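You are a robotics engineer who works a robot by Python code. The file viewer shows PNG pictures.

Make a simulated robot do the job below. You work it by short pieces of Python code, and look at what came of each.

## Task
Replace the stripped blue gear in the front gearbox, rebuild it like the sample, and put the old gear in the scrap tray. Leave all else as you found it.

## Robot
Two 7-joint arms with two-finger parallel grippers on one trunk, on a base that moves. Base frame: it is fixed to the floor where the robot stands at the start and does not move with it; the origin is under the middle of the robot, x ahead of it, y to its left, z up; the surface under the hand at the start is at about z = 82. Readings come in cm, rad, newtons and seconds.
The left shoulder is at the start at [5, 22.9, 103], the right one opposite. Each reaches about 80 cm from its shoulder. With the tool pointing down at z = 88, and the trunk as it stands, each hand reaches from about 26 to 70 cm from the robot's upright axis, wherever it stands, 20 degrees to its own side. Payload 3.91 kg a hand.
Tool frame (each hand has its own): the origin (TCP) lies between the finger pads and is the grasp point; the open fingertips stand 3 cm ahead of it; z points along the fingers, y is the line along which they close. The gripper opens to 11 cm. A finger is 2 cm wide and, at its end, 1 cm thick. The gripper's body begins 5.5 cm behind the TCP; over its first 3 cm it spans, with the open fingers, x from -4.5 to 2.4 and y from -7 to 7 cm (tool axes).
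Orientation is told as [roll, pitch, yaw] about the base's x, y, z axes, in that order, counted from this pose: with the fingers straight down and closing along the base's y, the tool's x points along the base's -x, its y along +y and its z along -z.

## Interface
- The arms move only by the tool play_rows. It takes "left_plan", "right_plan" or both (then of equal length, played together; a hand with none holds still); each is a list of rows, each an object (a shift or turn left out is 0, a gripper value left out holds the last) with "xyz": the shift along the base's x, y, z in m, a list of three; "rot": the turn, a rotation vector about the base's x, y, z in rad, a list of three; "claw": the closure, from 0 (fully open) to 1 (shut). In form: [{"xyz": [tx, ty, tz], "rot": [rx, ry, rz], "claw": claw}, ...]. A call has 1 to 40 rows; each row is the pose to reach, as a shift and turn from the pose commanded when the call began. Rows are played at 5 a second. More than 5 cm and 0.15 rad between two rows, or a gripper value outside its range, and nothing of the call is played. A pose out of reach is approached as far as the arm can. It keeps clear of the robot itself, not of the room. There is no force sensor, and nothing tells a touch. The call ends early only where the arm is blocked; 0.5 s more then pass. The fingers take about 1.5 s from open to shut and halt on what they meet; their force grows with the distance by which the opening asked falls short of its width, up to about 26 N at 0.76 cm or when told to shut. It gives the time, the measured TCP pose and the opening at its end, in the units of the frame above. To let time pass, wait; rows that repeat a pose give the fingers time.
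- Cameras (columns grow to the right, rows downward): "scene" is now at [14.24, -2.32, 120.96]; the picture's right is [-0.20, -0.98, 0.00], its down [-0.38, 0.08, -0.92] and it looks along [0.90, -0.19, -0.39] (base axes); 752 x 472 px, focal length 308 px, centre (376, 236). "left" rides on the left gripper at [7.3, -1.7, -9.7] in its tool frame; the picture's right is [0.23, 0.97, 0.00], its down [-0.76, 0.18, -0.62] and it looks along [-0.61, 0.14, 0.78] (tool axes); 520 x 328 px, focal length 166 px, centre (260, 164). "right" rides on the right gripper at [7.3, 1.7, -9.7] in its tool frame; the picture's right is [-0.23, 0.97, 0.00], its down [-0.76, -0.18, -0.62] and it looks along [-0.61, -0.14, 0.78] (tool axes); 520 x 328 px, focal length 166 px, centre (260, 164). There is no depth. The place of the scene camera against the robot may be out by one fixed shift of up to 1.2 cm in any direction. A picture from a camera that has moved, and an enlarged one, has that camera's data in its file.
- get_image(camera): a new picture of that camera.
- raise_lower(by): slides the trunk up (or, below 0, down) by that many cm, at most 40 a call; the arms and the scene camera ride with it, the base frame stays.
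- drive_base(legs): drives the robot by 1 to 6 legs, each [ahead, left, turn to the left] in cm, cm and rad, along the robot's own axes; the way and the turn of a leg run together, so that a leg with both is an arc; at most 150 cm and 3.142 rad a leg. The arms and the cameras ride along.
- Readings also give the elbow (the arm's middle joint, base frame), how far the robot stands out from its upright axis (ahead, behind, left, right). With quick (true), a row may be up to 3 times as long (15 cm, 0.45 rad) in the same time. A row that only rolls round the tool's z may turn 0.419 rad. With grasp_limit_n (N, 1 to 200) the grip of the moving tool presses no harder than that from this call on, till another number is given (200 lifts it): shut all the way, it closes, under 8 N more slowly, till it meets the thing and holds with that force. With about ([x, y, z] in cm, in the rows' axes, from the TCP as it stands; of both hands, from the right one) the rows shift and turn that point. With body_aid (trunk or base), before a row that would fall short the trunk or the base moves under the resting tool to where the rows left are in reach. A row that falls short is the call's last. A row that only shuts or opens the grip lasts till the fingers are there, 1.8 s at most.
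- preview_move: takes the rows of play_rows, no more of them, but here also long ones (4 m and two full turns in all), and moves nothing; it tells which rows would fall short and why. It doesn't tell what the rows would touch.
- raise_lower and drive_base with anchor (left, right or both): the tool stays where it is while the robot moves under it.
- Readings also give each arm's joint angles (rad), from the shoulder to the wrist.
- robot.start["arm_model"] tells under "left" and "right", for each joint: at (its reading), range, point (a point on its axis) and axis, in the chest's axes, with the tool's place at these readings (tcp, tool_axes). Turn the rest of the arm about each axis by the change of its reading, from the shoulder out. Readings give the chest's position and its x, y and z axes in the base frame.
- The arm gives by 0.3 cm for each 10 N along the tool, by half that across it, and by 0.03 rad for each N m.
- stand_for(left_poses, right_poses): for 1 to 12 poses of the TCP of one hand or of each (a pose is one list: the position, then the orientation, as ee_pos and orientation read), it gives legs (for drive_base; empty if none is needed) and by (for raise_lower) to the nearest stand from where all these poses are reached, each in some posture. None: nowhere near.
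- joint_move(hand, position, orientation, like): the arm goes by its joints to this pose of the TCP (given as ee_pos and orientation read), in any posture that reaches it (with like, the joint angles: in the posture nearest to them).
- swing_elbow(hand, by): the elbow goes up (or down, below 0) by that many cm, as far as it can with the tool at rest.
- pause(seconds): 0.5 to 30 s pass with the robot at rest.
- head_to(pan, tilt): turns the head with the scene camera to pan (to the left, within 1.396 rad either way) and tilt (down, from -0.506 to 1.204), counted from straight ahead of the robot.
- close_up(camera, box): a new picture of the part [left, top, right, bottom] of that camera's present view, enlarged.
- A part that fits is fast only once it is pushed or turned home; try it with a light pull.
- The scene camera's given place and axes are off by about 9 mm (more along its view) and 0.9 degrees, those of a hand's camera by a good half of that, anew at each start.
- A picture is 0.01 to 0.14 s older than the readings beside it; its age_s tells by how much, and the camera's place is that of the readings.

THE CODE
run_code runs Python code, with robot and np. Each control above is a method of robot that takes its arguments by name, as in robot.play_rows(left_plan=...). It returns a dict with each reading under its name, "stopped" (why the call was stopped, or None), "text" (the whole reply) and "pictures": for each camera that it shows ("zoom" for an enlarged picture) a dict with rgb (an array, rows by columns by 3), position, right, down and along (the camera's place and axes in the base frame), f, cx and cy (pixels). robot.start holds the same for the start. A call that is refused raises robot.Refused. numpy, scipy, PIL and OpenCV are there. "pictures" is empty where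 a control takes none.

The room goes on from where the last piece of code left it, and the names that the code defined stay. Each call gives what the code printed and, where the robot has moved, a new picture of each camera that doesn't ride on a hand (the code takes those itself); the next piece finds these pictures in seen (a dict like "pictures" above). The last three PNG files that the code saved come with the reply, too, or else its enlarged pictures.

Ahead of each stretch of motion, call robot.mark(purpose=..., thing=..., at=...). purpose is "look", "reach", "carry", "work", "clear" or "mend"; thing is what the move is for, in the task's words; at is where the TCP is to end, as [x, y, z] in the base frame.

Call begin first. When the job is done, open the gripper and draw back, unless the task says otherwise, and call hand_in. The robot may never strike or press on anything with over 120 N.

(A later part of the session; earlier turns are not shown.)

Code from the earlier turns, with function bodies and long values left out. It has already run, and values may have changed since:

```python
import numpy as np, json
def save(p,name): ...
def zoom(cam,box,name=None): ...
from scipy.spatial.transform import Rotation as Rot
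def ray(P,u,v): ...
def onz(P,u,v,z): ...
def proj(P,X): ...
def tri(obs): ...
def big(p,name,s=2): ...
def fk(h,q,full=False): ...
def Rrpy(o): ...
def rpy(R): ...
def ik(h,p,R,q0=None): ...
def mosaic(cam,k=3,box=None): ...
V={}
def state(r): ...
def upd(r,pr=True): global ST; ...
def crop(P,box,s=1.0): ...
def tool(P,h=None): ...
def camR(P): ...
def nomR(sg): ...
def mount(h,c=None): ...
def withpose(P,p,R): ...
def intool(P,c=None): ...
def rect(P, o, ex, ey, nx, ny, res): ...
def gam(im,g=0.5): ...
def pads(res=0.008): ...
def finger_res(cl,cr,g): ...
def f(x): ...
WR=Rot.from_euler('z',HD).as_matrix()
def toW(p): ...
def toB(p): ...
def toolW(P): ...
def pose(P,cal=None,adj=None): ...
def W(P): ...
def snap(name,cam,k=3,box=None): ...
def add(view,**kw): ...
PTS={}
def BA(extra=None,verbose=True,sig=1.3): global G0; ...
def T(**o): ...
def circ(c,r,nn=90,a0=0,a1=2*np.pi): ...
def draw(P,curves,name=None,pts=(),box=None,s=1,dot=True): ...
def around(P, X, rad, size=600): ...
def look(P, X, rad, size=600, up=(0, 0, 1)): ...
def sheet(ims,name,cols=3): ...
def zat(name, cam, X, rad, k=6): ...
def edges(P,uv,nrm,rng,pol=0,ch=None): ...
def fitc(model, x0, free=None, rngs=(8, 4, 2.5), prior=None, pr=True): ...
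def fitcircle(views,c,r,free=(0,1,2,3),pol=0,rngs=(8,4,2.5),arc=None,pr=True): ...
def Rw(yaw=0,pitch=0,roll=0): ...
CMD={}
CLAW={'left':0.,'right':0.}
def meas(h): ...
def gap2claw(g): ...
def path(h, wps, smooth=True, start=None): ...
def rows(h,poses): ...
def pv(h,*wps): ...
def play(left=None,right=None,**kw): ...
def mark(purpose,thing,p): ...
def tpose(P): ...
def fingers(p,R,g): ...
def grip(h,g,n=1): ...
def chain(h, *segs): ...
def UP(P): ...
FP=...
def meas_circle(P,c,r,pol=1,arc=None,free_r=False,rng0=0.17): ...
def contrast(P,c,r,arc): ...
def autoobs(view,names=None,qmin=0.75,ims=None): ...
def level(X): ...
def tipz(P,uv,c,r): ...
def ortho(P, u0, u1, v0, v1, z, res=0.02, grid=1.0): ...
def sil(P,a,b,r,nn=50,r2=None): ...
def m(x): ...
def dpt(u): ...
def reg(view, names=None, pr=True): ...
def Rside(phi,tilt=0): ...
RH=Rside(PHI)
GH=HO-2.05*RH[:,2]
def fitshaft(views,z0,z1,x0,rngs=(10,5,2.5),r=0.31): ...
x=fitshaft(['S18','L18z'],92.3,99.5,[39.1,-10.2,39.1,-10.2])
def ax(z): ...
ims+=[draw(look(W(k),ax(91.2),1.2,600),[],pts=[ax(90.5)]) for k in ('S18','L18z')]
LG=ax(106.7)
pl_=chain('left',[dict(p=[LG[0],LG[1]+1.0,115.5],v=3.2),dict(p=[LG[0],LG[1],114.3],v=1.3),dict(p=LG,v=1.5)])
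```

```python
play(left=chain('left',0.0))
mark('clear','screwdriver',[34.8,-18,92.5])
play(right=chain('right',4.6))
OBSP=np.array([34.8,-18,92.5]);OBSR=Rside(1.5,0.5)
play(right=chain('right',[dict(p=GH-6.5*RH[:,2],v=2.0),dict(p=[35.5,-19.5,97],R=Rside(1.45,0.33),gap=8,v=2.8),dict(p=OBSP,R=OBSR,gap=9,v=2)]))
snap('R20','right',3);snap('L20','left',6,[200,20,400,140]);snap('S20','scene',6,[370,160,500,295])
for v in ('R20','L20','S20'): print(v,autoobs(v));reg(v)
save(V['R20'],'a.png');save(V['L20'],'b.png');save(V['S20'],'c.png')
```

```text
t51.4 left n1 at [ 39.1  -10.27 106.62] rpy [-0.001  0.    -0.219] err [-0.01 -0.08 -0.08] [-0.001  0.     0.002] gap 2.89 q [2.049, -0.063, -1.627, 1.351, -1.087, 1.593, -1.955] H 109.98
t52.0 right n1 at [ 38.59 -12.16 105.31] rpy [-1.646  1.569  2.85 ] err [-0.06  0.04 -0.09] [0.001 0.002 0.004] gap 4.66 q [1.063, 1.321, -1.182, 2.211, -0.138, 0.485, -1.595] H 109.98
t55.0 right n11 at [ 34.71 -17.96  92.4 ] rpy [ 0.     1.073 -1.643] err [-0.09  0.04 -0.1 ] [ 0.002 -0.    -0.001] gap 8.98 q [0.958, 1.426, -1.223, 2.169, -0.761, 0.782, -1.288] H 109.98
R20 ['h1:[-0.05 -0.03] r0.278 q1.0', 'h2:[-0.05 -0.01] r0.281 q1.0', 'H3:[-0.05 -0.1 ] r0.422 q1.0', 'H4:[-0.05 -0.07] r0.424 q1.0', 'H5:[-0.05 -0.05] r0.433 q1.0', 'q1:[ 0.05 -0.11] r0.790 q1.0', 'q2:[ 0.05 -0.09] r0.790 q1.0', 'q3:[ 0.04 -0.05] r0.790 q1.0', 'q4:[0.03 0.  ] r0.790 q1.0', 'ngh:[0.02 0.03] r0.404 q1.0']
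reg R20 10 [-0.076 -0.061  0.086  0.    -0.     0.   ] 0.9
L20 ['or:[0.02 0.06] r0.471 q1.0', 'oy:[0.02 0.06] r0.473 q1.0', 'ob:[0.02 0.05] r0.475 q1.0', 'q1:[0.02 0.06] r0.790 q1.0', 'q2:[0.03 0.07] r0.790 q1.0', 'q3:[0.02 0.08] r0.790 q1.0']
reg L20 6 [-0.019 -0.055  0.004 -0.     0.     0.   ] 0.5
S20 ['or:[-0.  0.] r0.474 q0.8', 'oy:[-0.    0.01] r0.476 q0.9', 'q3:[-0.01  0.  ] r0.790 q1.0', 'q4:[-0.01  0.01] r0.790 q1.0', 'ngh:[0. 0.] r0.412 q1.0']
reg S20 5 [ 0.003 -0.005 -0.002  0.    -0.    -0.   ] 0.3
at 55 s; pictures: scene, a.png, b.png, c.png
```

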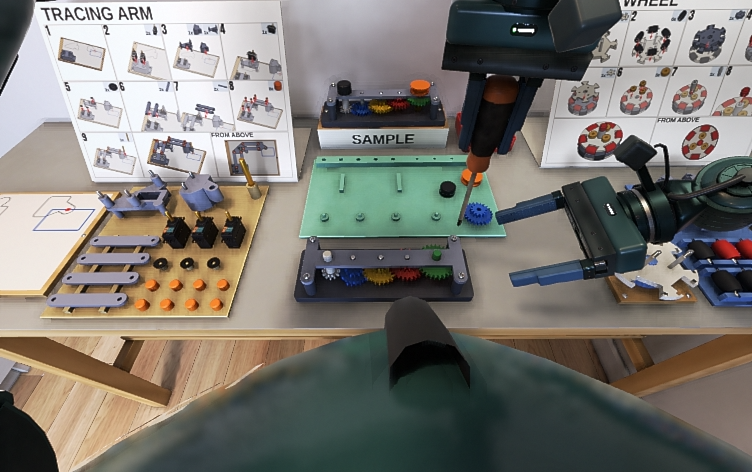

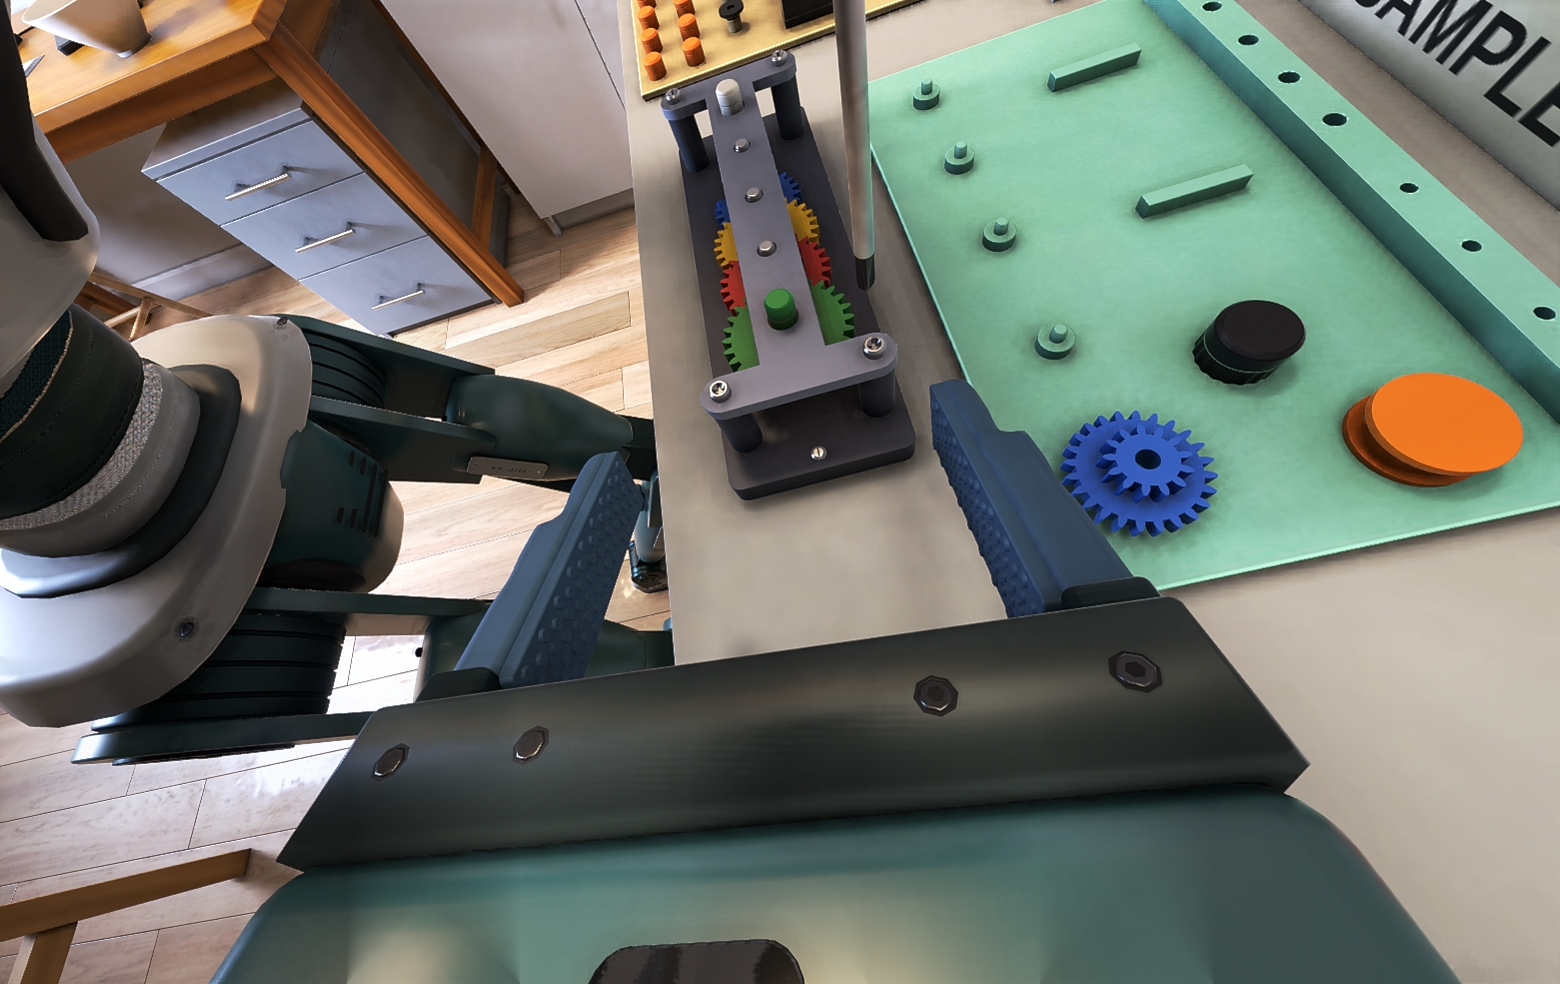

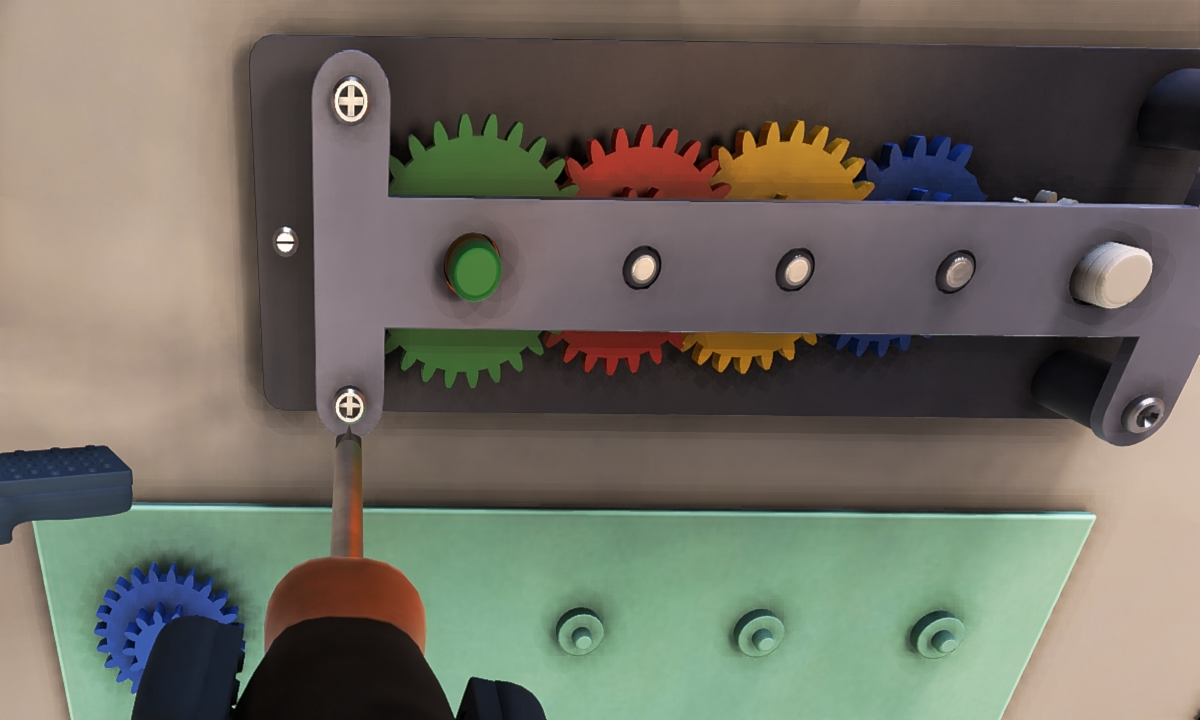

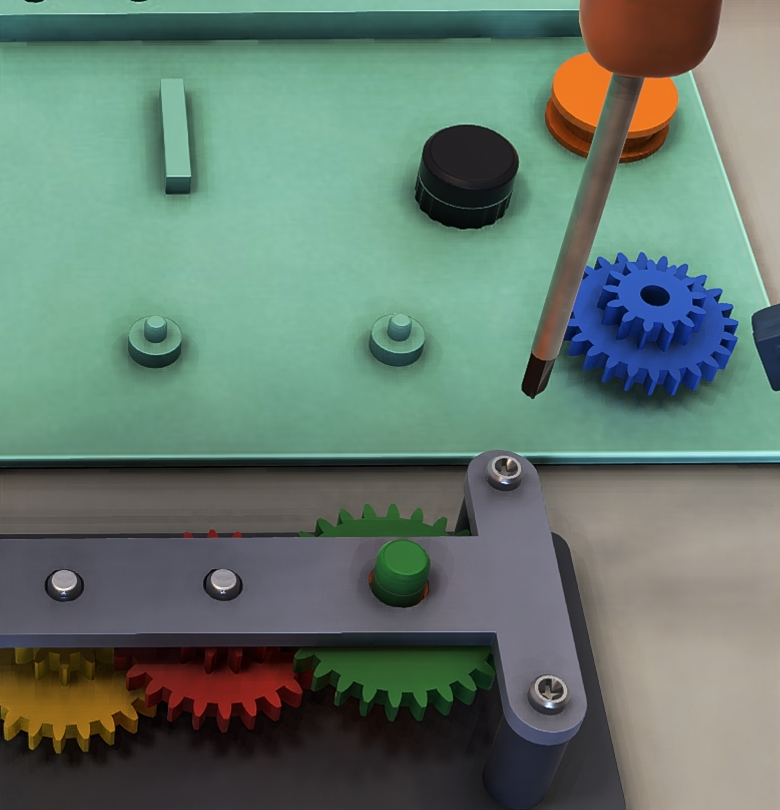

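```python
snap('R20z','right',6,[225,0,310,140])
x=fitshaft(['S20','R20z','L20'],92.3,98.5,[39.1,-10.2,39.1,-10.2],rngs=(6,3,2))
def axl(x,z0,z1): 
    a=np.array([x[0],x[1],z0]);b=np.array([x[2],x[3],z1]);return lambda z:a+(b-a)*(z-z0)/(z1-z0)
ax=axl(x,92.3,98.5)
p,R=tpose('L20');print(p,rpy(R));print('tip in tool',R.T@(ax(90.55)-p),'axis',R.T@(ax(90)-ax(91)))
SC={}
for k,c,vs in (('FR',(32.73,-10.2),['S20','L20','R6','R20z','R2g']),('BR',(39.13,-10.22),['S20','L20','R3f','R20z']),('FL',(32.76,11.0),['S18g','L16','R8z','L11']),('BL',(39.16,11.0),['S18g','L11','L20'])):
    print(k);SC[k]=fitcircle(vs,[*c,87.283],0.475,free=(0,1,3),arc=(np.pi,1.5),rngs=(4,2))
ims=[draw(look(W(k),ax(91.1),1.0,450),sil(W(k),ax(91.8),ax(93),0.3,21),pts=[ax(90.55)]) for k in ('S20','R20z','L20')]
ims+=[draw(look(W(k),[*SC[s][:2],87.55],0.8,450),[circ(SC[s][:3],SC[s][3],30),circ([*SC[s][:2],87.65],0.33,30)]) for k,s in (('S20','BR'),('R20z','BR'),('L20','BR'),('L20','FR'),('R20z','FR'),('R8z','FL'),('L11','FL'),('L11','BL'),('S18g','BL'))]
sheet(ims,'a.png',4)
```

```text
[ 38.983 -10.253  39.02  -10.243   0.308] n 282 med 0.47
[ 39.04  -10.25  106.664] [-0.    -0.001 -0.222]
tip in tool [ 0.083 -0.019 16.114] axis [ 0.007 -0.003  1.   ]
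FR
[ 32.73  -10.222  87.283   0.447] n 219 med 0.16
BR
[ 39.138 -10.245  87.283   0.442] n 197 med 0.26
FL
[32.783 10.984 87.283  0.452] n 200 med 0.3
BL
[39.181 10.978 87.283  0.451] n 142 med 0.2
at 55 s; pictures: a.png
```

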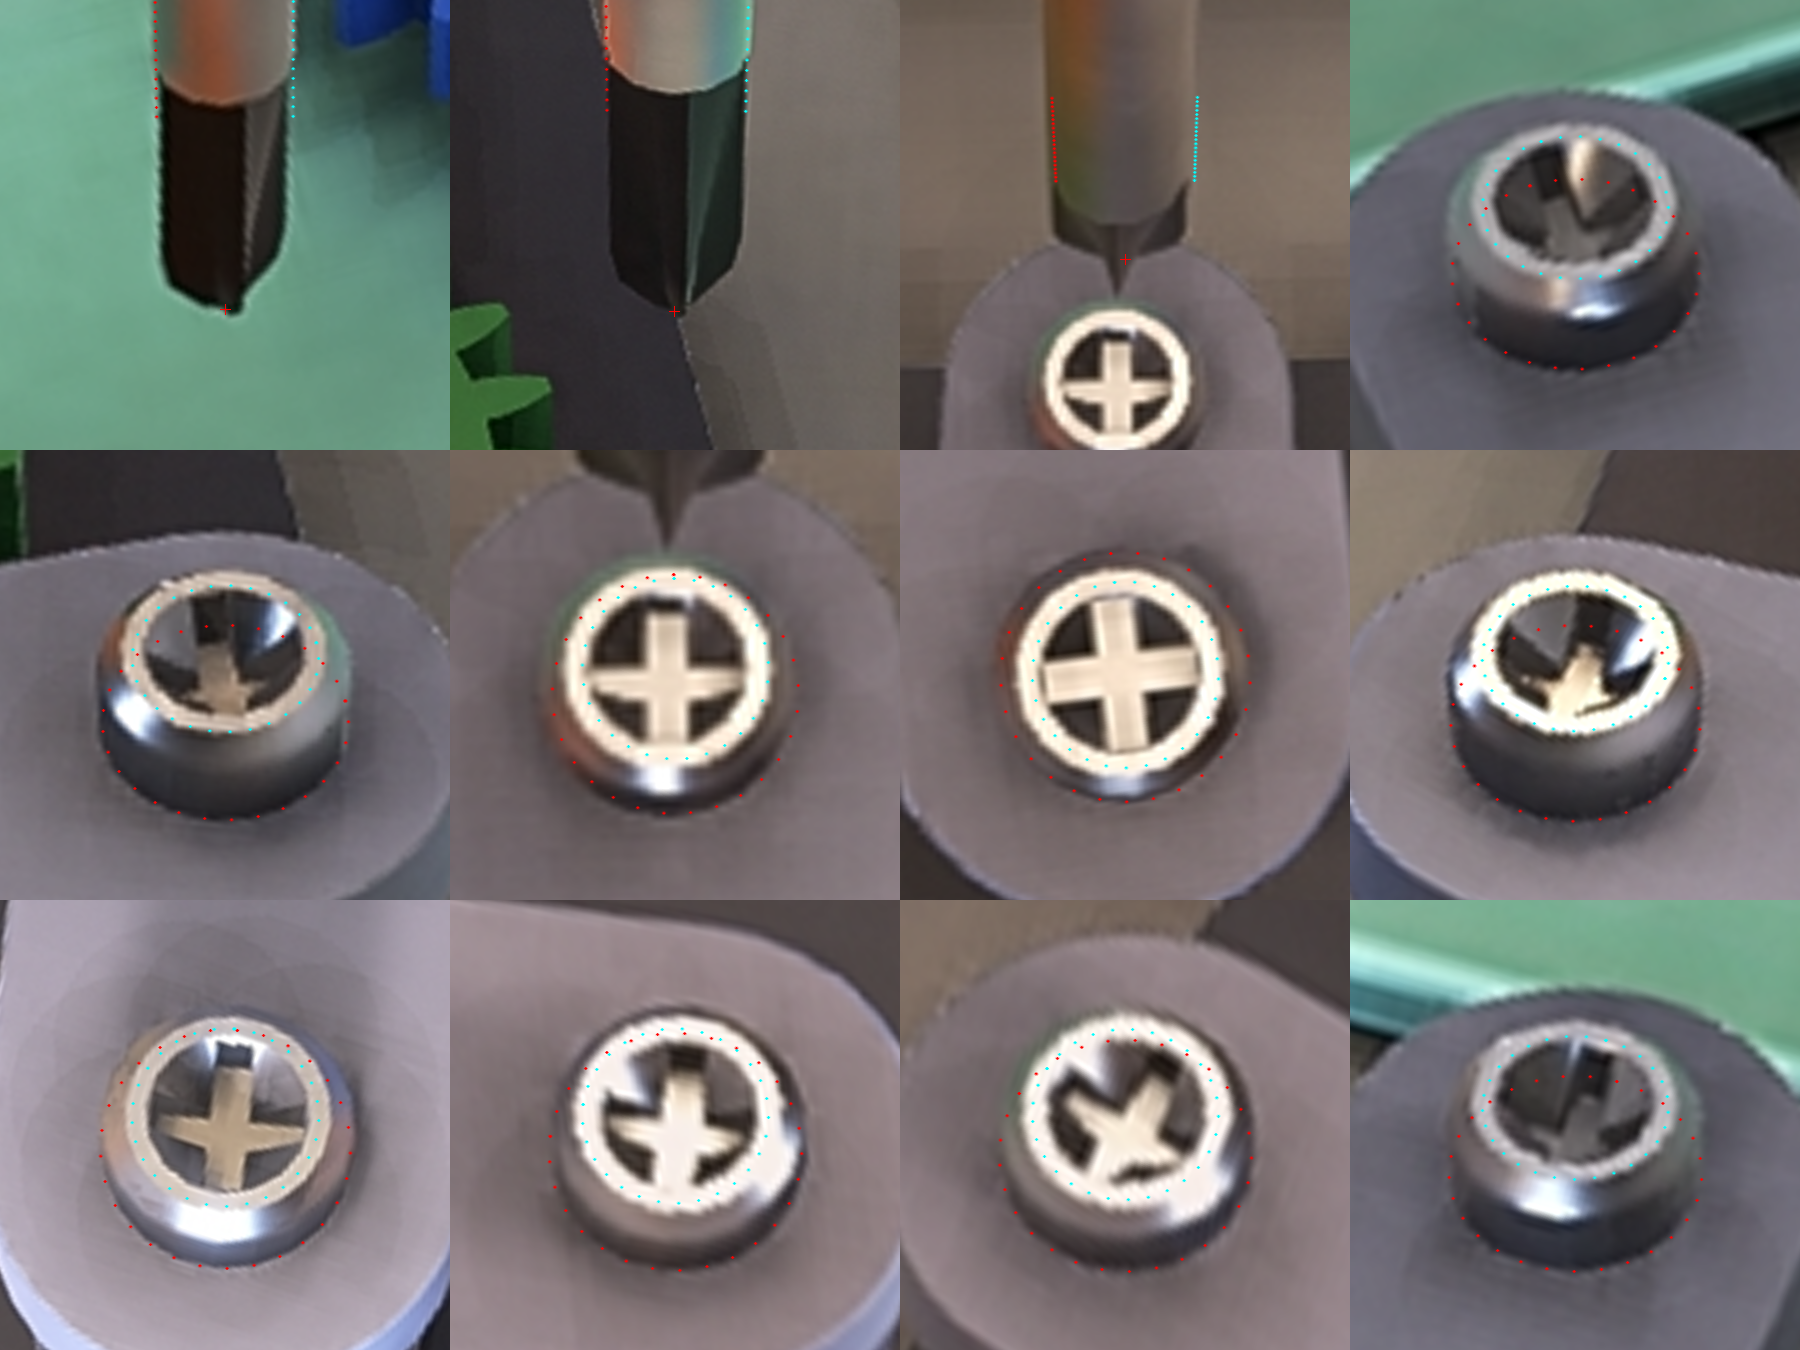

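```python
SCR={'FR':np.array([32.73,-10.22]),'BR':np.array([39.13,-10.24]),'FL':np.array([32.775,10.98]),'BL':np.array([39.175,10.97])}
TIP=np.array([0.083,-0.02,16.11]);BLADE=0.187
OFF=np.zeros(3)   # what to add to the left command so the tip lands true
def tp(xy,z,yaw):
    R=Rw(yaw);return dict(p=np.array([xy[0],xy[1],z])-R@TIP+OFF,R=R)
NV=[20]
def views(s,cams=('scene','right'),pr=False):
    NV[0]+=1;out=[]
    for cam in cams:
        nm=cam[0].upper()+str(NV[0]);right_end=SCR[s][1]<0
        if cam=='scene': box=[375,185,497,300] if right_end else [283,185,405,300]
        elif cam=='right': box=[228,35,395,160] if right_end else [205,0,370,90]
        snap(nm,cam,6,box);g=autoobs(nm);reg(nm,pr=pr);out.append(nm)
    return out
def meas_tip(vs,guess,pr=True,zs=(1.5,3.6),rng=(10,5,2.5)):
    Ps=[W(k) for k in vs];d=CMD['left'][1]@[0.005,-0.002,1];d=d/-d[2]
    def model(x):
        t=x[:3];return [(P,c,0) for P in Ps for c in sil(P,t-d*zs[0],t-d*zs[1],0.305,40)]
    x=fitc(model,guess,free=(0,1),rngs=rng,pr=False)
    def m2(y):
        out=[]
        for P in Ps:
            a=np.arctan2(*(P['position']-y)[1::-1]);out.append((P,circ(y-d*NECK,0.3,24,a-0.9,a+0.9),0))
        return out
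    x=fitc(m2,x,free=(2,),rngs=(8,4,2),pr=False);x=fitc(model,x,free=(0,1),rngs=(3,2),pr=False)
    if pr: print('tip',x)
    return x
NECK=1.25
t0=meas_tip(['S20','R20z'],ax(90.55));NECK+=t0[2]-90.55;print(NECK)
def showtip(vs,s,t=None,name='a.png',zc=88.0):
    ims=[draw(look(W(k),[*SCR[s],zc],1.3,600),[circ([*SCR[s],87.283],0.45,40)]+([] if t is None else [circ(t+[0,0,NECK],0.3,24)]),pts=[] if t is None else [t]) for k in vs];sheet(ims,name)
Y0=-BLADE
mark('reach','rear right screw of the gearbox plate',tp(SCR['BR'],87.4,Y0)['p'])
OFF[:]=CMD['left'][0]-tpose('L20')[0];print(OFF)
play(left=chain('left',[dict(**tp(SCR['BR'],87.95,Y0),v=0.8)]))
vs=views('BR');t=meas_tip(vs,[*SCR['BR'],87.95]);showtip(vs,'BR',t)
w=[tp(SCR['BR'],87.95,Y0+0.41*i) for i in range(1,13)]
try: print(robot.preview_move(left_plan=rows('left',[(q['p'],q['R'],1) for q in w]))['text'])
except Exception as e: print(e)
```

```text
tip [ 38.979 -10.262  90.36 ]
1.0602174750900986
[0.069 0.056 0.036]
t56.6 left n6 at [ 39.24 -10.03 104.01] rpy [ 0.001  0.001 -0.191] err [-0.05  0.15 -0.09] [ 0.001  0.001 -0.004] gap 2.89 q [2.011, -0.054, -1.658, 1.391, -1.119, 1.546, -1.911] H 109.98
tip [ 39.16  -10.076  87.811]
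left hand would fall short: row 8, 9, 10, 11, 12 (row 8: joint 7 at its end (1 is at the shoulder); short by 0.1 cm and 1.815 rad; another posture of the arm reaches the last pose; with body_aid the robot looks for a place from which the rows are in reach)
at 57 s; pictures: scene, a.png
```

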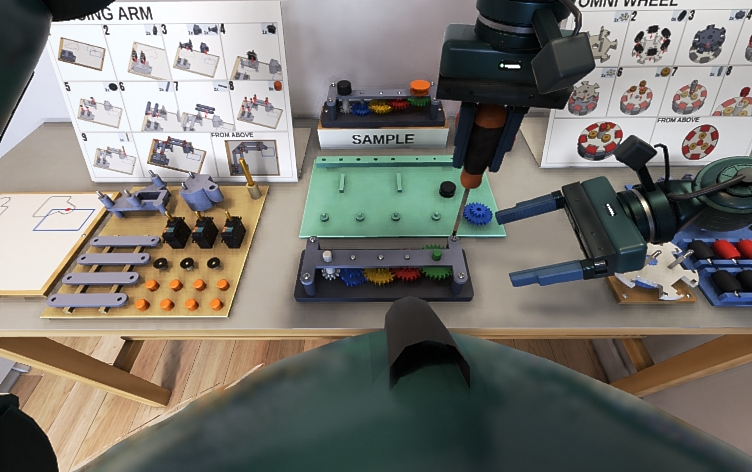

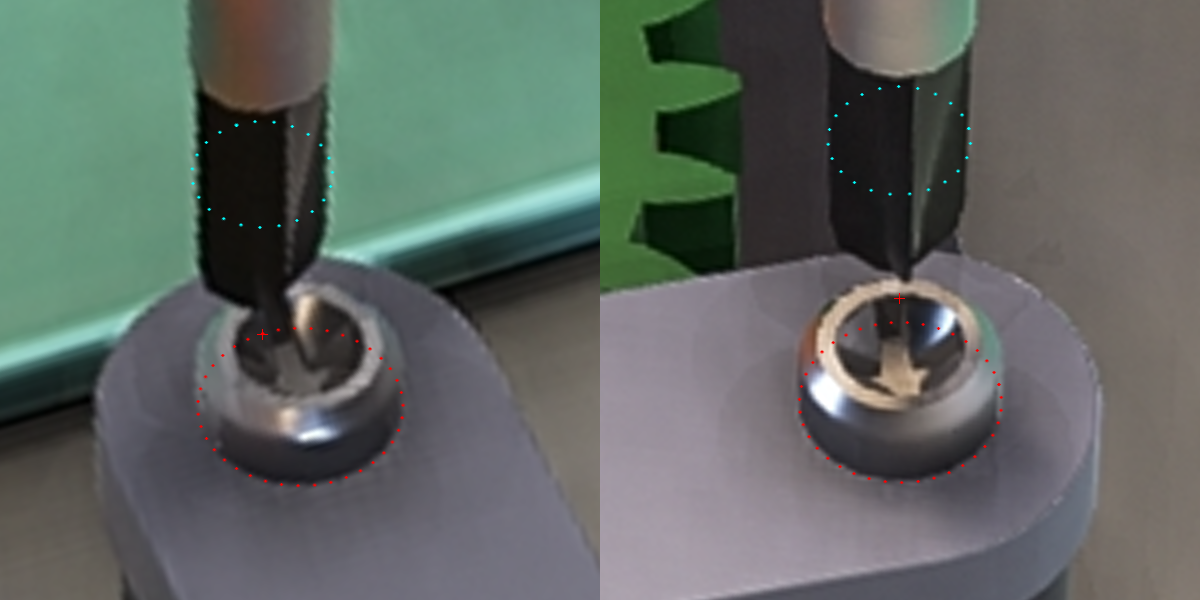

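```python
def rows(h,poses):
    p0,R0=CMD[h];out=[];prev=np.zeros(3)
    for p,R,c in poses:
        rv=Rot.from_matrix(R@R0.T).as_rotvec();a=np.linalg.norm(rv)
        if np.linalg.norm(prev)>2:
            u=rv/a if a>1e-6 else prev/np.linalg.norm(prev);rv=min((u*(a+2*np.pi*k) for k in (-1,0,1)),key=lambda w:np.linalg.norm(w-prev))
        prev=rv;out.append({'xyz':[float(x) for x in WR@(p-p0)/100],'rot':[float(x) for x in WR@rv],'claw':float(np.clip(c,0,1))})
    return out
NECK=1.62
t0=meas_tip(['S20','R20z'],ax(90.6));NECK+=t0[2]-90.6;print(NECK);TIP[2]=16.06
t=meas_tip(vs,[39.16,-10.08,87.95])
try: print(robot.preview_move(left_plan=rows('left',[(q['p'],q['R'],1) for q in w]))['text'])
except Exception as e: print(e)
OFF[:]=CMD['left'][0]-(t-CMD['left'][1]@TIP);print('OFF',OFF)
play(left=chain('left',[dict(**tp(SCR['BR'],87.75,Y0),n=2)]))
vs=views('BR');t=meas_tip(vs,[*SCR['BR'],87.75]);showtip(vs,'BR',t)
```

```text
tip [ 38.98  -10.262  90.564]
1.584314636785531
tip [ 39.161 -10.077  88.021]
every row is in reach
OFF [ 0.038 -0.107  0.015]
t57.3 left n2 at [ 39.31 -10.31 103.76] rpy [-0.001  0.002 -0.193] err [ 0.06  0.03 -0.07] [-0.001  0.002 -0.006] gap 2.89 q [2.007, -0.061, -1.662, 1.388, -1.122, 1.543, -1.911] H 109.98
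tip [ 39.165 -10.279  87.768]
at 57 s; pictures: scene, a.png
```

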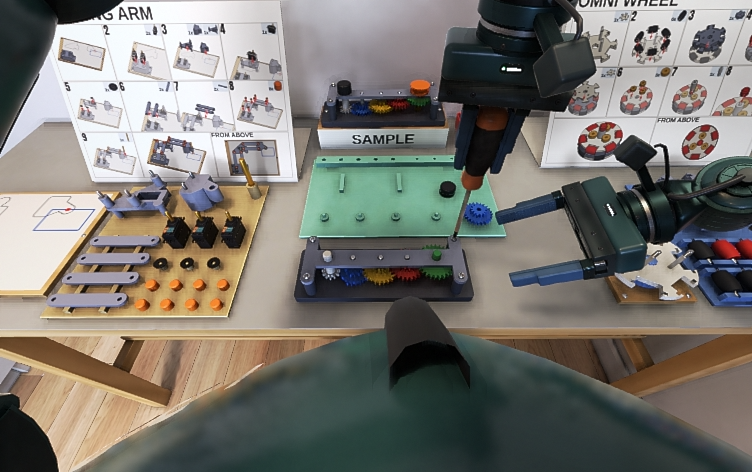

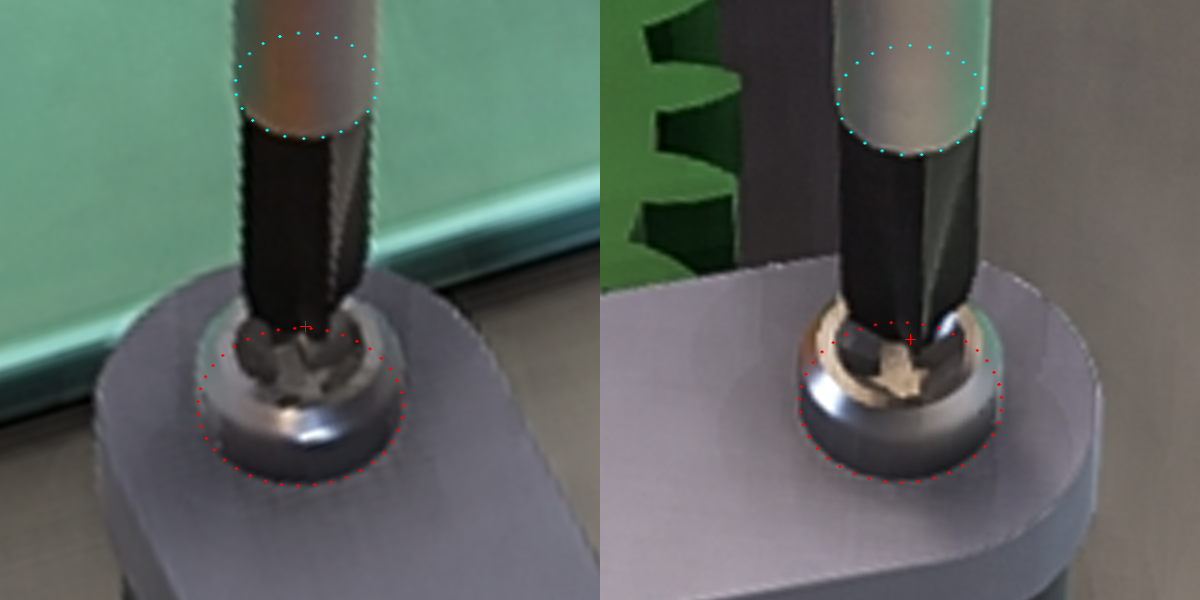

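```python
OFF[:2]+=[-0.02,0.02]
mark('work','rear right screw of the gearbox plate',tp(SCR['BR'],87.4,Y0)['p'])
play(left=chain('left',[dict(**tp(SCR['BR'],87.15,Y0),v=0.25)]))
va=views('BR');ta=meas_tip(va,[*SCR['BR'],87.42])
def turn(s,y0,y1,z0,z1,step=0.4,ease=True):
    n=int(np.ceil(abs(y1-y0)/step));f=np.linspace(0,1,n+1)
    if ease and n>3:
        d=np.r_[0.5,np.ones(n-1),0.5];f=np.r_[0,np.cumsum(d)/d.sum()]
    return [(q['p'],q['R'],CLAW['left']) for q in (tp(SCR[s],z0+(z1-z0)*k,y0+(y1-y0)*k) for k in f[1:])]
play(left=turn('BR',Y0,Y0+0.8,87.15,87.16,step=0.28))
vb=views('BR');tb=meas_tip(vb,[*SCR['BR'],87.42])
showtip(va,'BR',ta,'a.png');showtip(vb,'BR',tb,'b.png')
```

```text
t58.5 left n5 at [ 39.27 -10.31 103.46] rpy [ 0.     0.002 -0.193] err [0.03 0.01 0.23] [ 0.     0.002 -0.006] gap 2.89 q [2.0, -0.061, -1.665, 1.391, -1.127, 1.538, -1.909] H 109.99
tip [ 39.155 -10.26   87.391]
t59.5 left n3 at [ 39.18 -10.23 103.46] rpy [0.002 0.001 0.611] err [-0.02  0.03  0.22] [ 0.001  0.002 -0.002] gap 2.89 q [2.08, -0.07, -1.759, 1.393, -1.026, 1.464, -1.147] H 109.98
tip [ 39.137 -10.246  87.401]
at 59 s; pictures: scene, a.png, b.png
```

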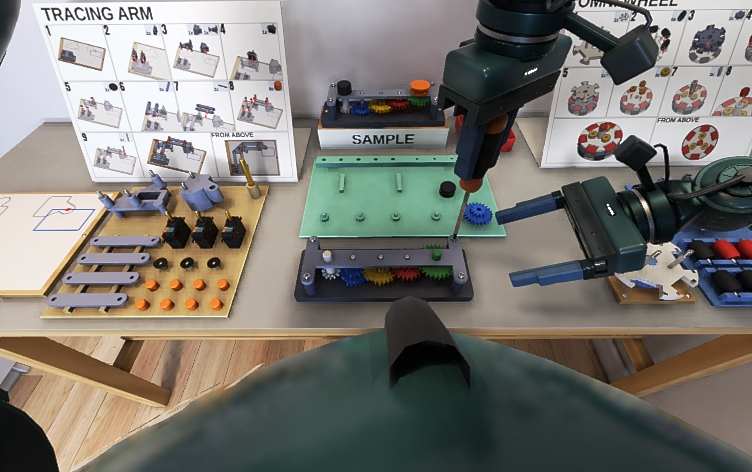

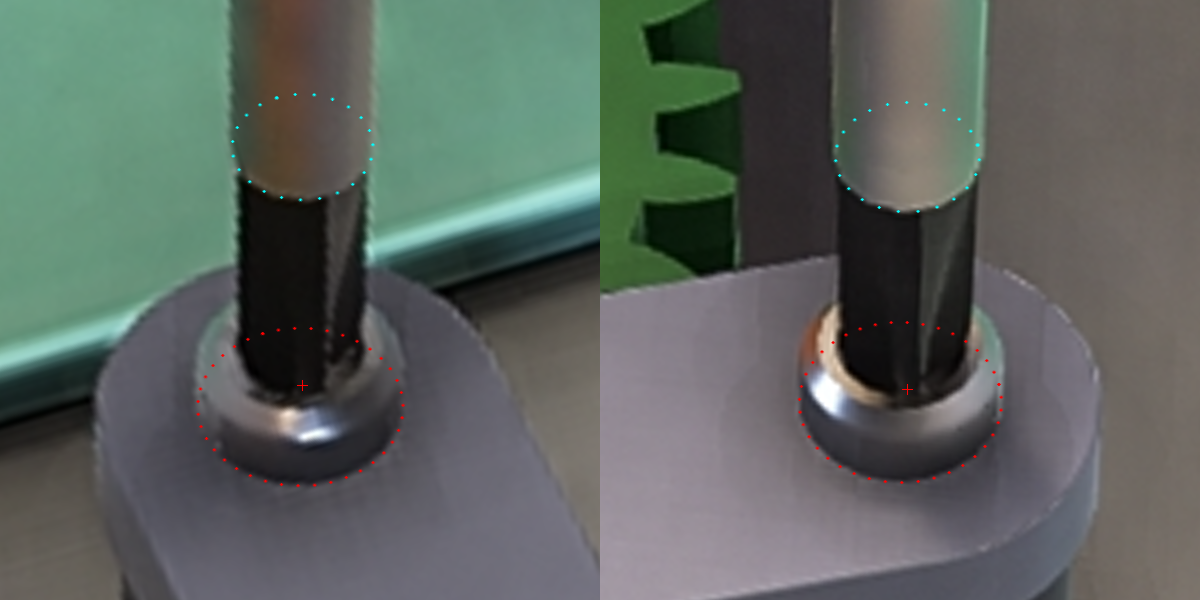

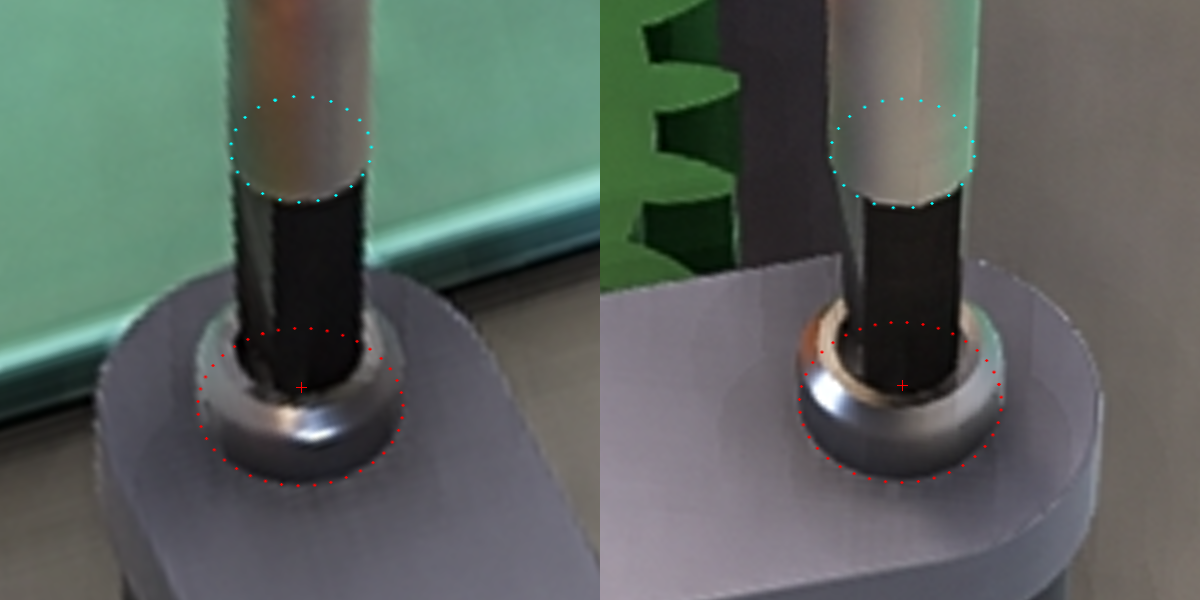

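```python
play(left=turn('BR',Y0+0.8,Y0+4.712,87.16,87.22))
vb=views('BR');tb=meas_tip(vb,[*SCR['BR'],87.47])
showtip(vb,'BR',tb,'b.png')
```

```text
t62.0 left n11 at [ 39.13 -10.39 103.58] rpy [-0.004  0.005 -1.761] err [-0.02  0.02  0.28] [ 0.006  0.003 -0.003] gap 2.89 q [2.442, -0.23, -2.19, 1.386, -0.473, 1.197, 2.466] H 109.93
tip [ 39.118 -10.236  87.457]
at 62 s; pictures: scene, b.png
```

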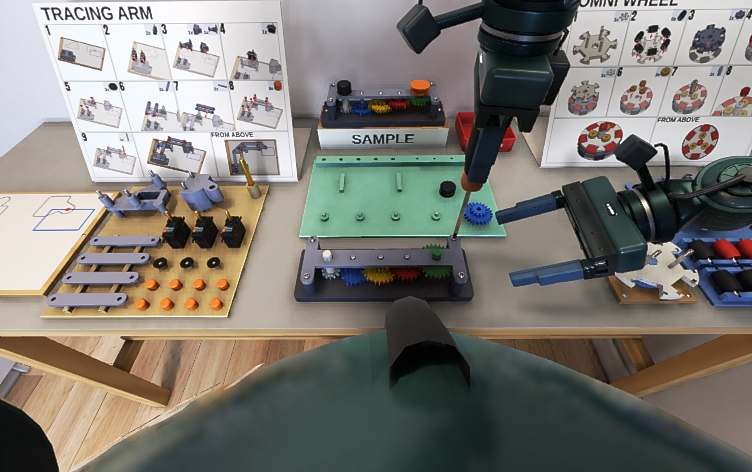

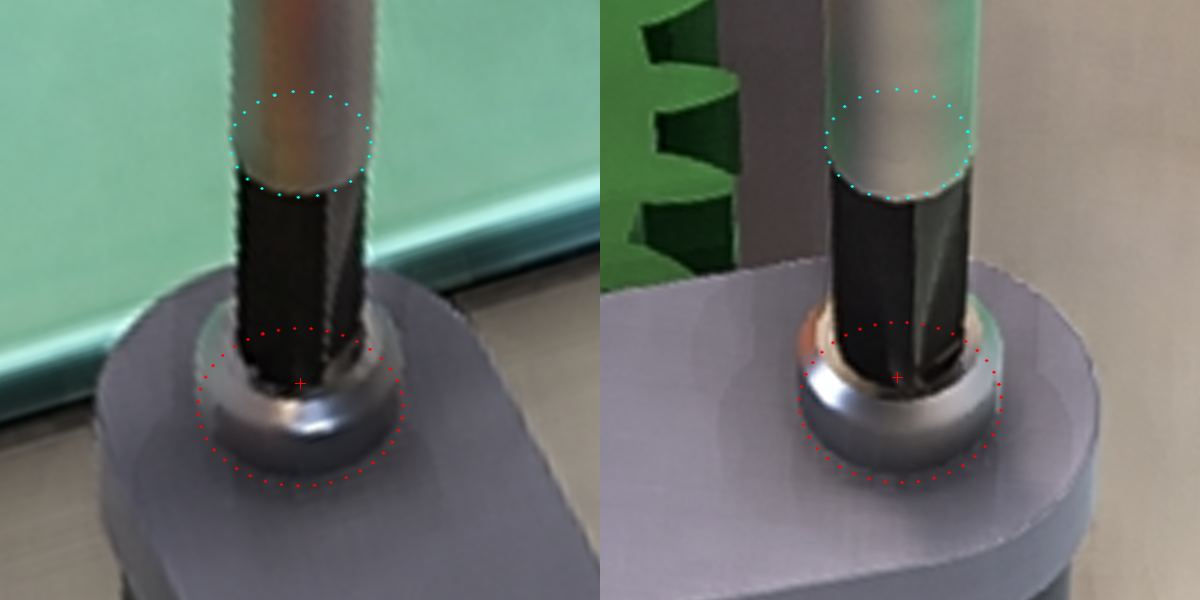

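```python
def vert(s,yaw,z0,z1,n=2):
    return [(q['p'],q['R'],CLAW['left']) for q in (tp(SCR[s],z0+(z1-z0)*(i+1)/n,yaw) for i in range(n))]
play(left=vert('BR',Y0+4.712,87.22,88.0,2)+turn('BR',Y0+4.712,Y0-0.1,88.0,88.0,step=0.41))
vb=views('BR');tb=meas_tip(vb,[*SCR['BR'],88.0])
Lz=zat('Lx','left',[*SCR['BR'],87.7],2.5)
ims=[draw(look(W(k),[*SCR['BR'],87.9],1.0,600),[circ([*SCR['BR'],87.283],0.45,40)]+[np.array([[*SCR['BR'],87.72]])+np.outer([-.6,.6],[np.cos(a),np.sin(a),0]) for a in (0,np.pi/2)]) for k in vb+['Lx']];sheet(ims,'a.png')
```

```text
t65.4 left n15 at [ 39.24 -10.25 103.95] rpy [-0.003  0.    -0.289] err [ 0.01  0.08 -0.13] [-0.003  0.001 -0.002] gap 2.89 q [1.892, -0.058, -1.517, 1.386, -1.262, 1.66, -1.965] H 109.93
tip [ 39.157 -10.305  87.98 ]
at 65 s; pictures: scene, a.png
```

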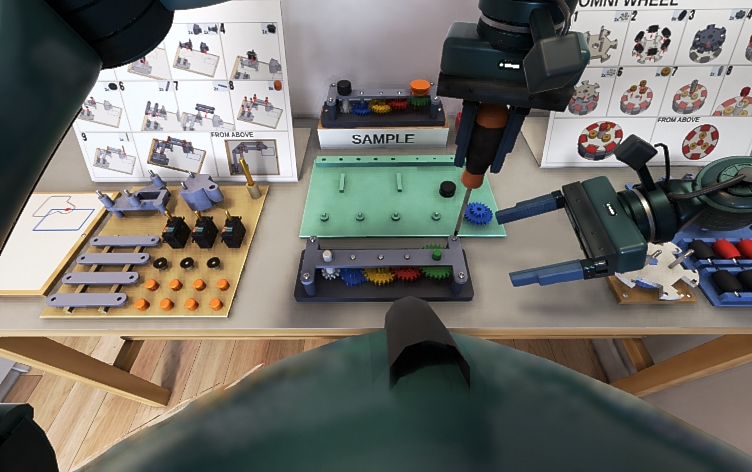

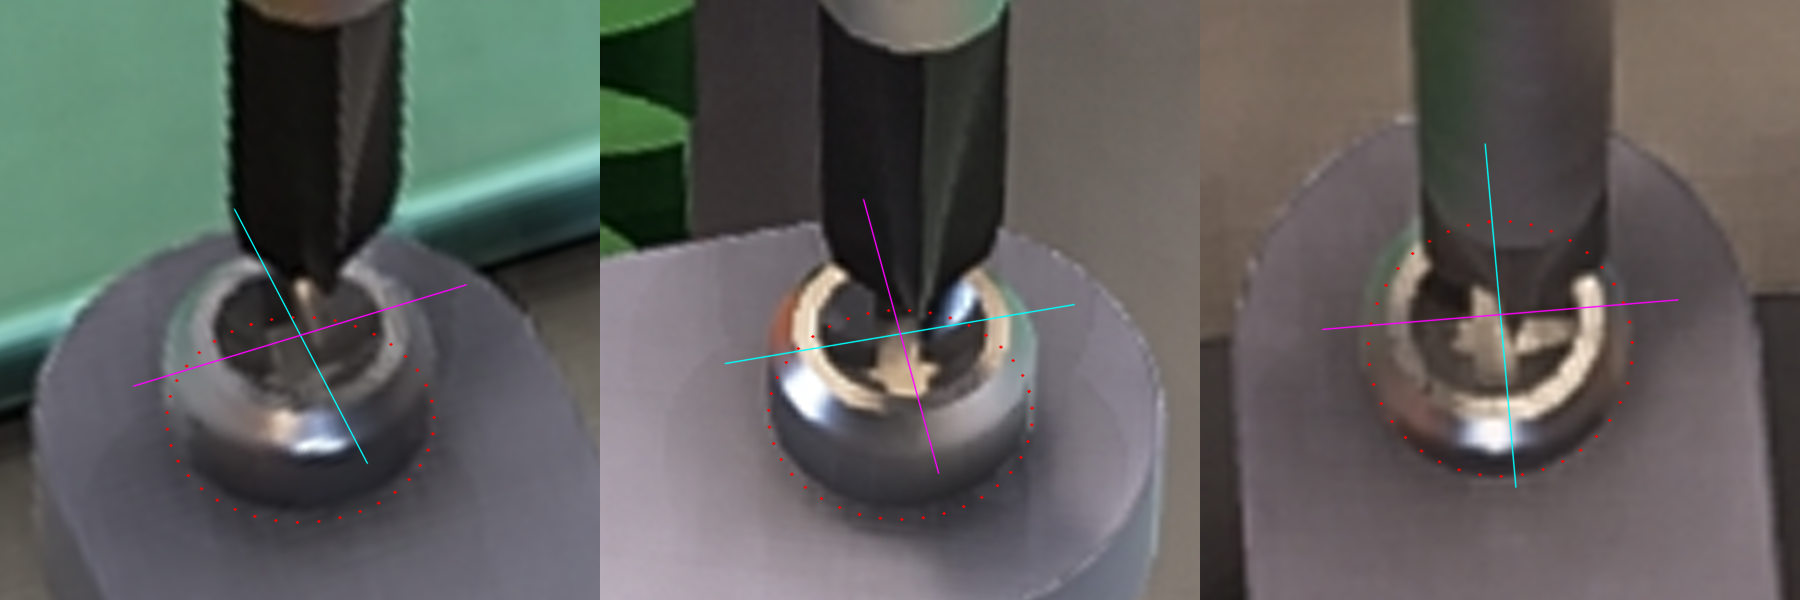

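```python
OFF[:2]+=[-0.02,0.045]
PRESS=0.22;YS=Y0-0.03
ZS={'BR':87.455}
def tipnow(s,z,show=None):
    vb=views(s);t=meas_tip(vb,[*SCR[s],z],pr=False);print('   tip',s,'dxy',(t[:2]-SCR[s]).round(3),'z',round(t[2],3))
    if show: showtip(vb,s,t,show,zc=z+0.5)
    return t,vb
z=ZS['BR']
play(left=vert('BR',YS,88.0,z-PRESS,3)+turn('BR',YS,Y0+4.712,z-PRESS,z-PRESS+0.06,step=0.41))
t,vb=tipnow('BR',z+0.06);ZS['BR']=t[2]
def stroke_out(s,ys,ye,show=None):
    z=ZS[s];up=z+0.55
    play(left=vert(s,ye,z-PRESS,up,2)+turn(s,ye,ys,up,up,step=0.41)+vert(s,ys,up,z-PRESS,3)+turn(s,ys,ye,z-PRESS,z-PRESS+0.06,step=0.41))
    t,vb=tipnow(s,z+0.06,show);ZS[s]=t[2];return t,t[2]-z
for i in range(2):
    t,dz=stroke_out('BR',YS,Y0+4.712,'a.png')
    if not 0.02<dz<0.12 or np.linalg.norm(t[:2]-SCR['BR'])>0.1: break
```

```text
t69.1 left n16 at [ 39.25 -10.34 103.52] rpy [-0.001  0.005 -1.763] err [0.12 0.03 0.15] [ 0.005  0.    -0.005] gap 2.89 q [2.403, -0.204, -2.142, 1.388, -0.546, 1.218, 2.512] H 109.98
   tip BR dxy [-0.008  0.   ] z 87.516
t75.7 left n31 at [ 39.21 -10.44 103.69] rpy [ 0.     0.006 -1.756] err [ 0.08 -0.07  0.26] [ 0.006 -0.001  0.002] gap 2.88 q [2.398, -0.197, -2.128, 1.388, -0.562, 1.229, 2.527] H 109.89
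   tip BR dxy [-0.016  0.01 ] z 87.577
t82.2 left n31 at [ 39.08 -10.33 103.67] rpy [-0.002 -0.001 -1.764] err [-0.05  0.03  0.18] [-0.001  0.002 -0.006] gap 2.88 q [2.367, -0.175, -2.094, 1.391, -0.609, 1.241, 2.546] H 109.96
   tip BR dxy [-0.022  0.025] z 87.63
at 82 s; pictures: scene, a.png
```

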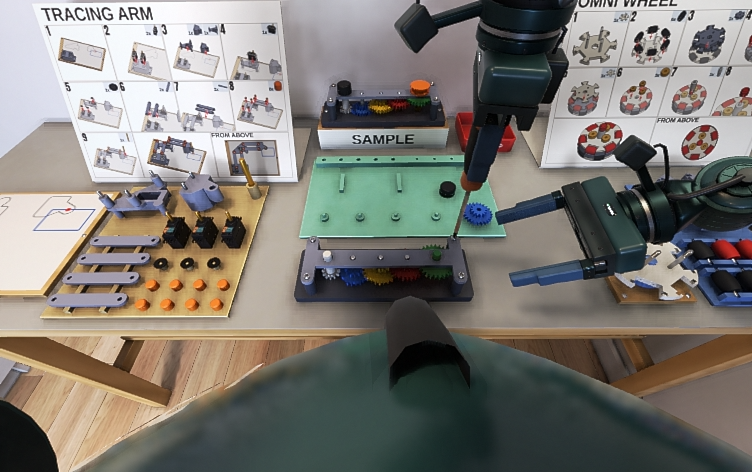

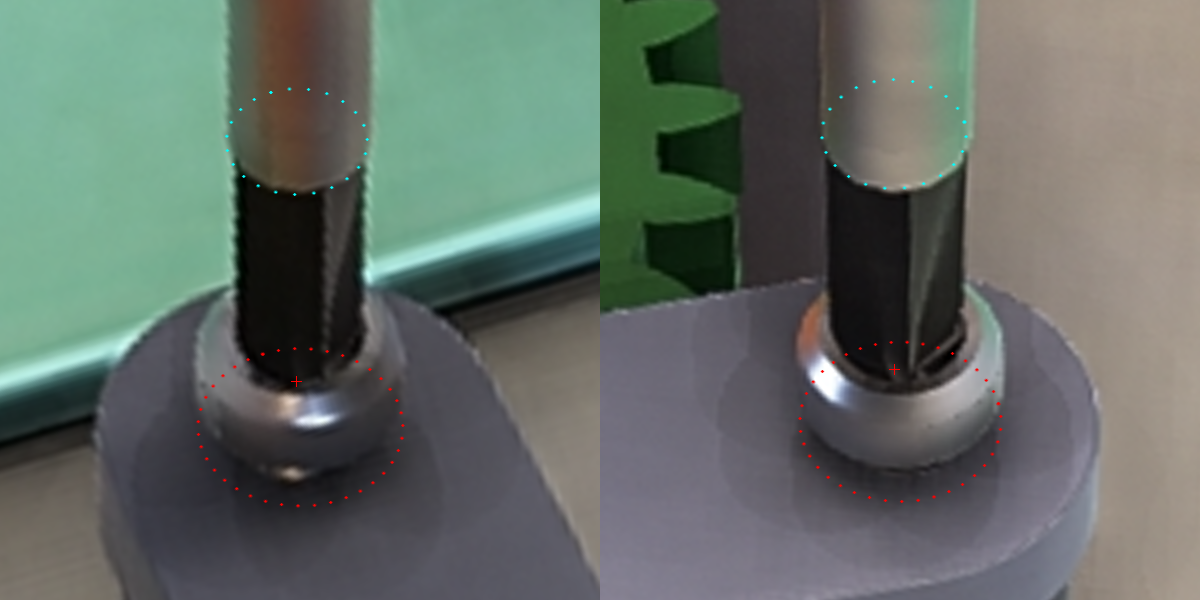

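```python
for i in range(5):
    t,dz=stroke_out('BR',YS,Y0+4.712,'a.png')
    if not 0.035<dz<0.09 or np.linalg.norm(t[:2]-SCR['BR'])>0.08: break
```

```text
t88.8 left n31 at [ 39.26 -10.34 103.72] rpy [ 0.001  0.002 -1.759] err [0.12 0.03 0.17] [ 0.002 -0.001 -0.001] gap 2.88 q [2.361, -0.173, -2.08, 1.388, -0.625, 1.253, 2.56] H 109.94
   tip BR dxy [0.002 0.003] z 87.694
t95.5 left n31 at [ 39.2  -10.39 103.86] rpy [-0.004 -0.002 -1.757] err [ 0.07 -0.02  0.25] [-0.001  0.004  0.001] gap 2.88 q [2.335, -0.157, -2.053, 1.386, -0.66, 1.269, 2.583] H 109.97
   tip BR dxy [0.004 0.   ] z 87.748
t102.2 left n31 at [ 39.08 -10.2  103.85] rpy [ 0.001 -0.001 -1.761] err [-0.05  0.16  0.19] [-0.001 -0.001 -0.003] gap 2.88 q [2.328, -0.15, -2.035, 1.391, -0.682, 1.276, 2.592] H 109.91
   tip BR dxy [-0.015  0.013] z 87.798
t108.7 left n31 at [ 39.1  -10.23 103.85] rpy [ 0.    -0.003 -1.76 ] err [-0.03  0.14  0.14] [-0.003  0.001 -0.002] gap 2.88 q [2.299, -0.138, -2.002, 1.389, -0.726, 1.297, 2.62] H 109.89
   tip BR dxy [ 0.013 -0.011] z 87.79
at 109 s; pictures: scene, a.png
```

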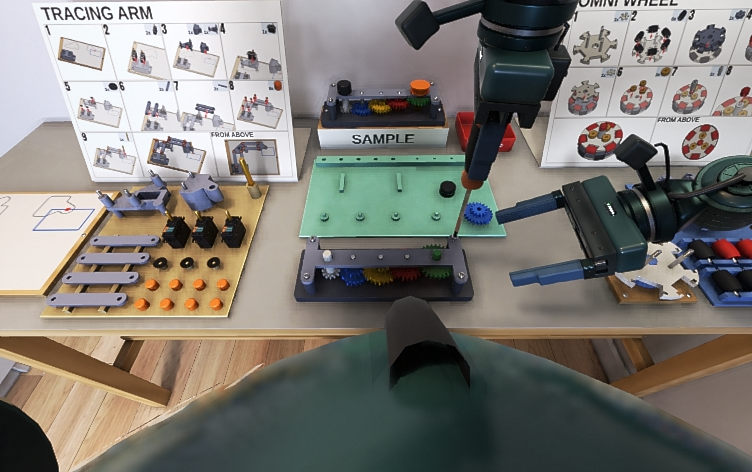

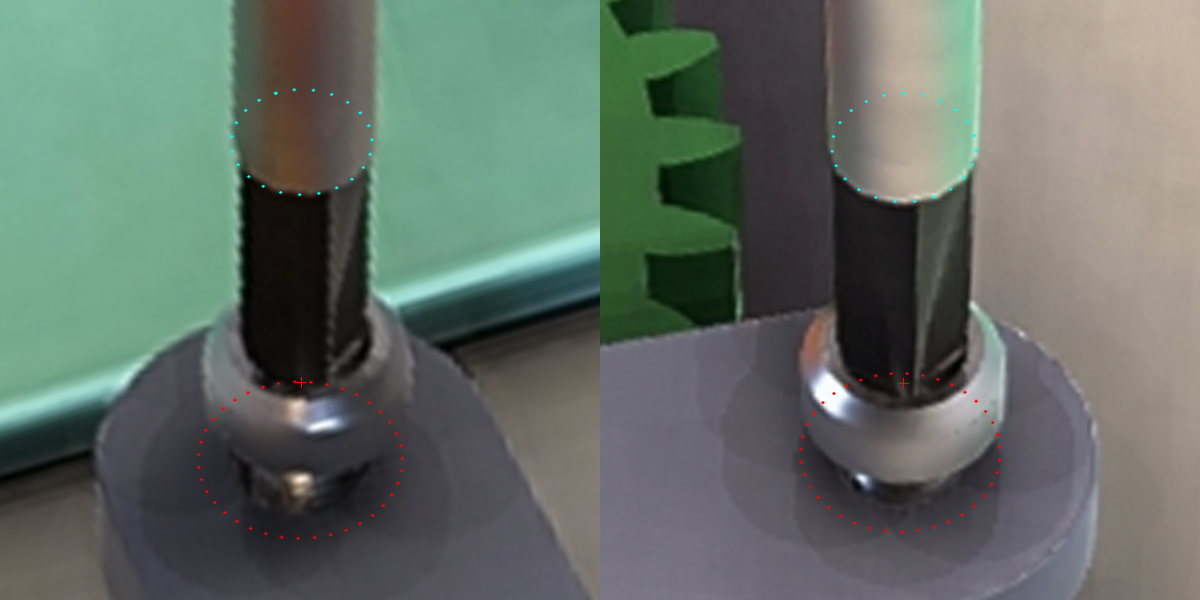

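```python
mark('clear','rear right screw of the gearbox plate',tp(SCR['BR'],89.3,Y0+4.712)['p'])
play(left=vert('BR',Y0+4.712,ZS['BR']-PRESS,89.4,3))
vb=views('BR');sheet([look(W(k),[*SCR['BR'],88.7],1.8,700) for k in vb],'a.png')
```

```text
t109.5 left n3 at [ 39.06 -10.3  105.45] rpy [-0.002 -0.003 -1.76 ] err [-0.07  0.07 -0.03] [-0.003  0.003 -0.002] gap 2.88 q [2.316, -0.133, -1.984, 1.367, -0.712, 1.333, 2.608] H 109.89
at 110 s; pictures: scene, a.png
```

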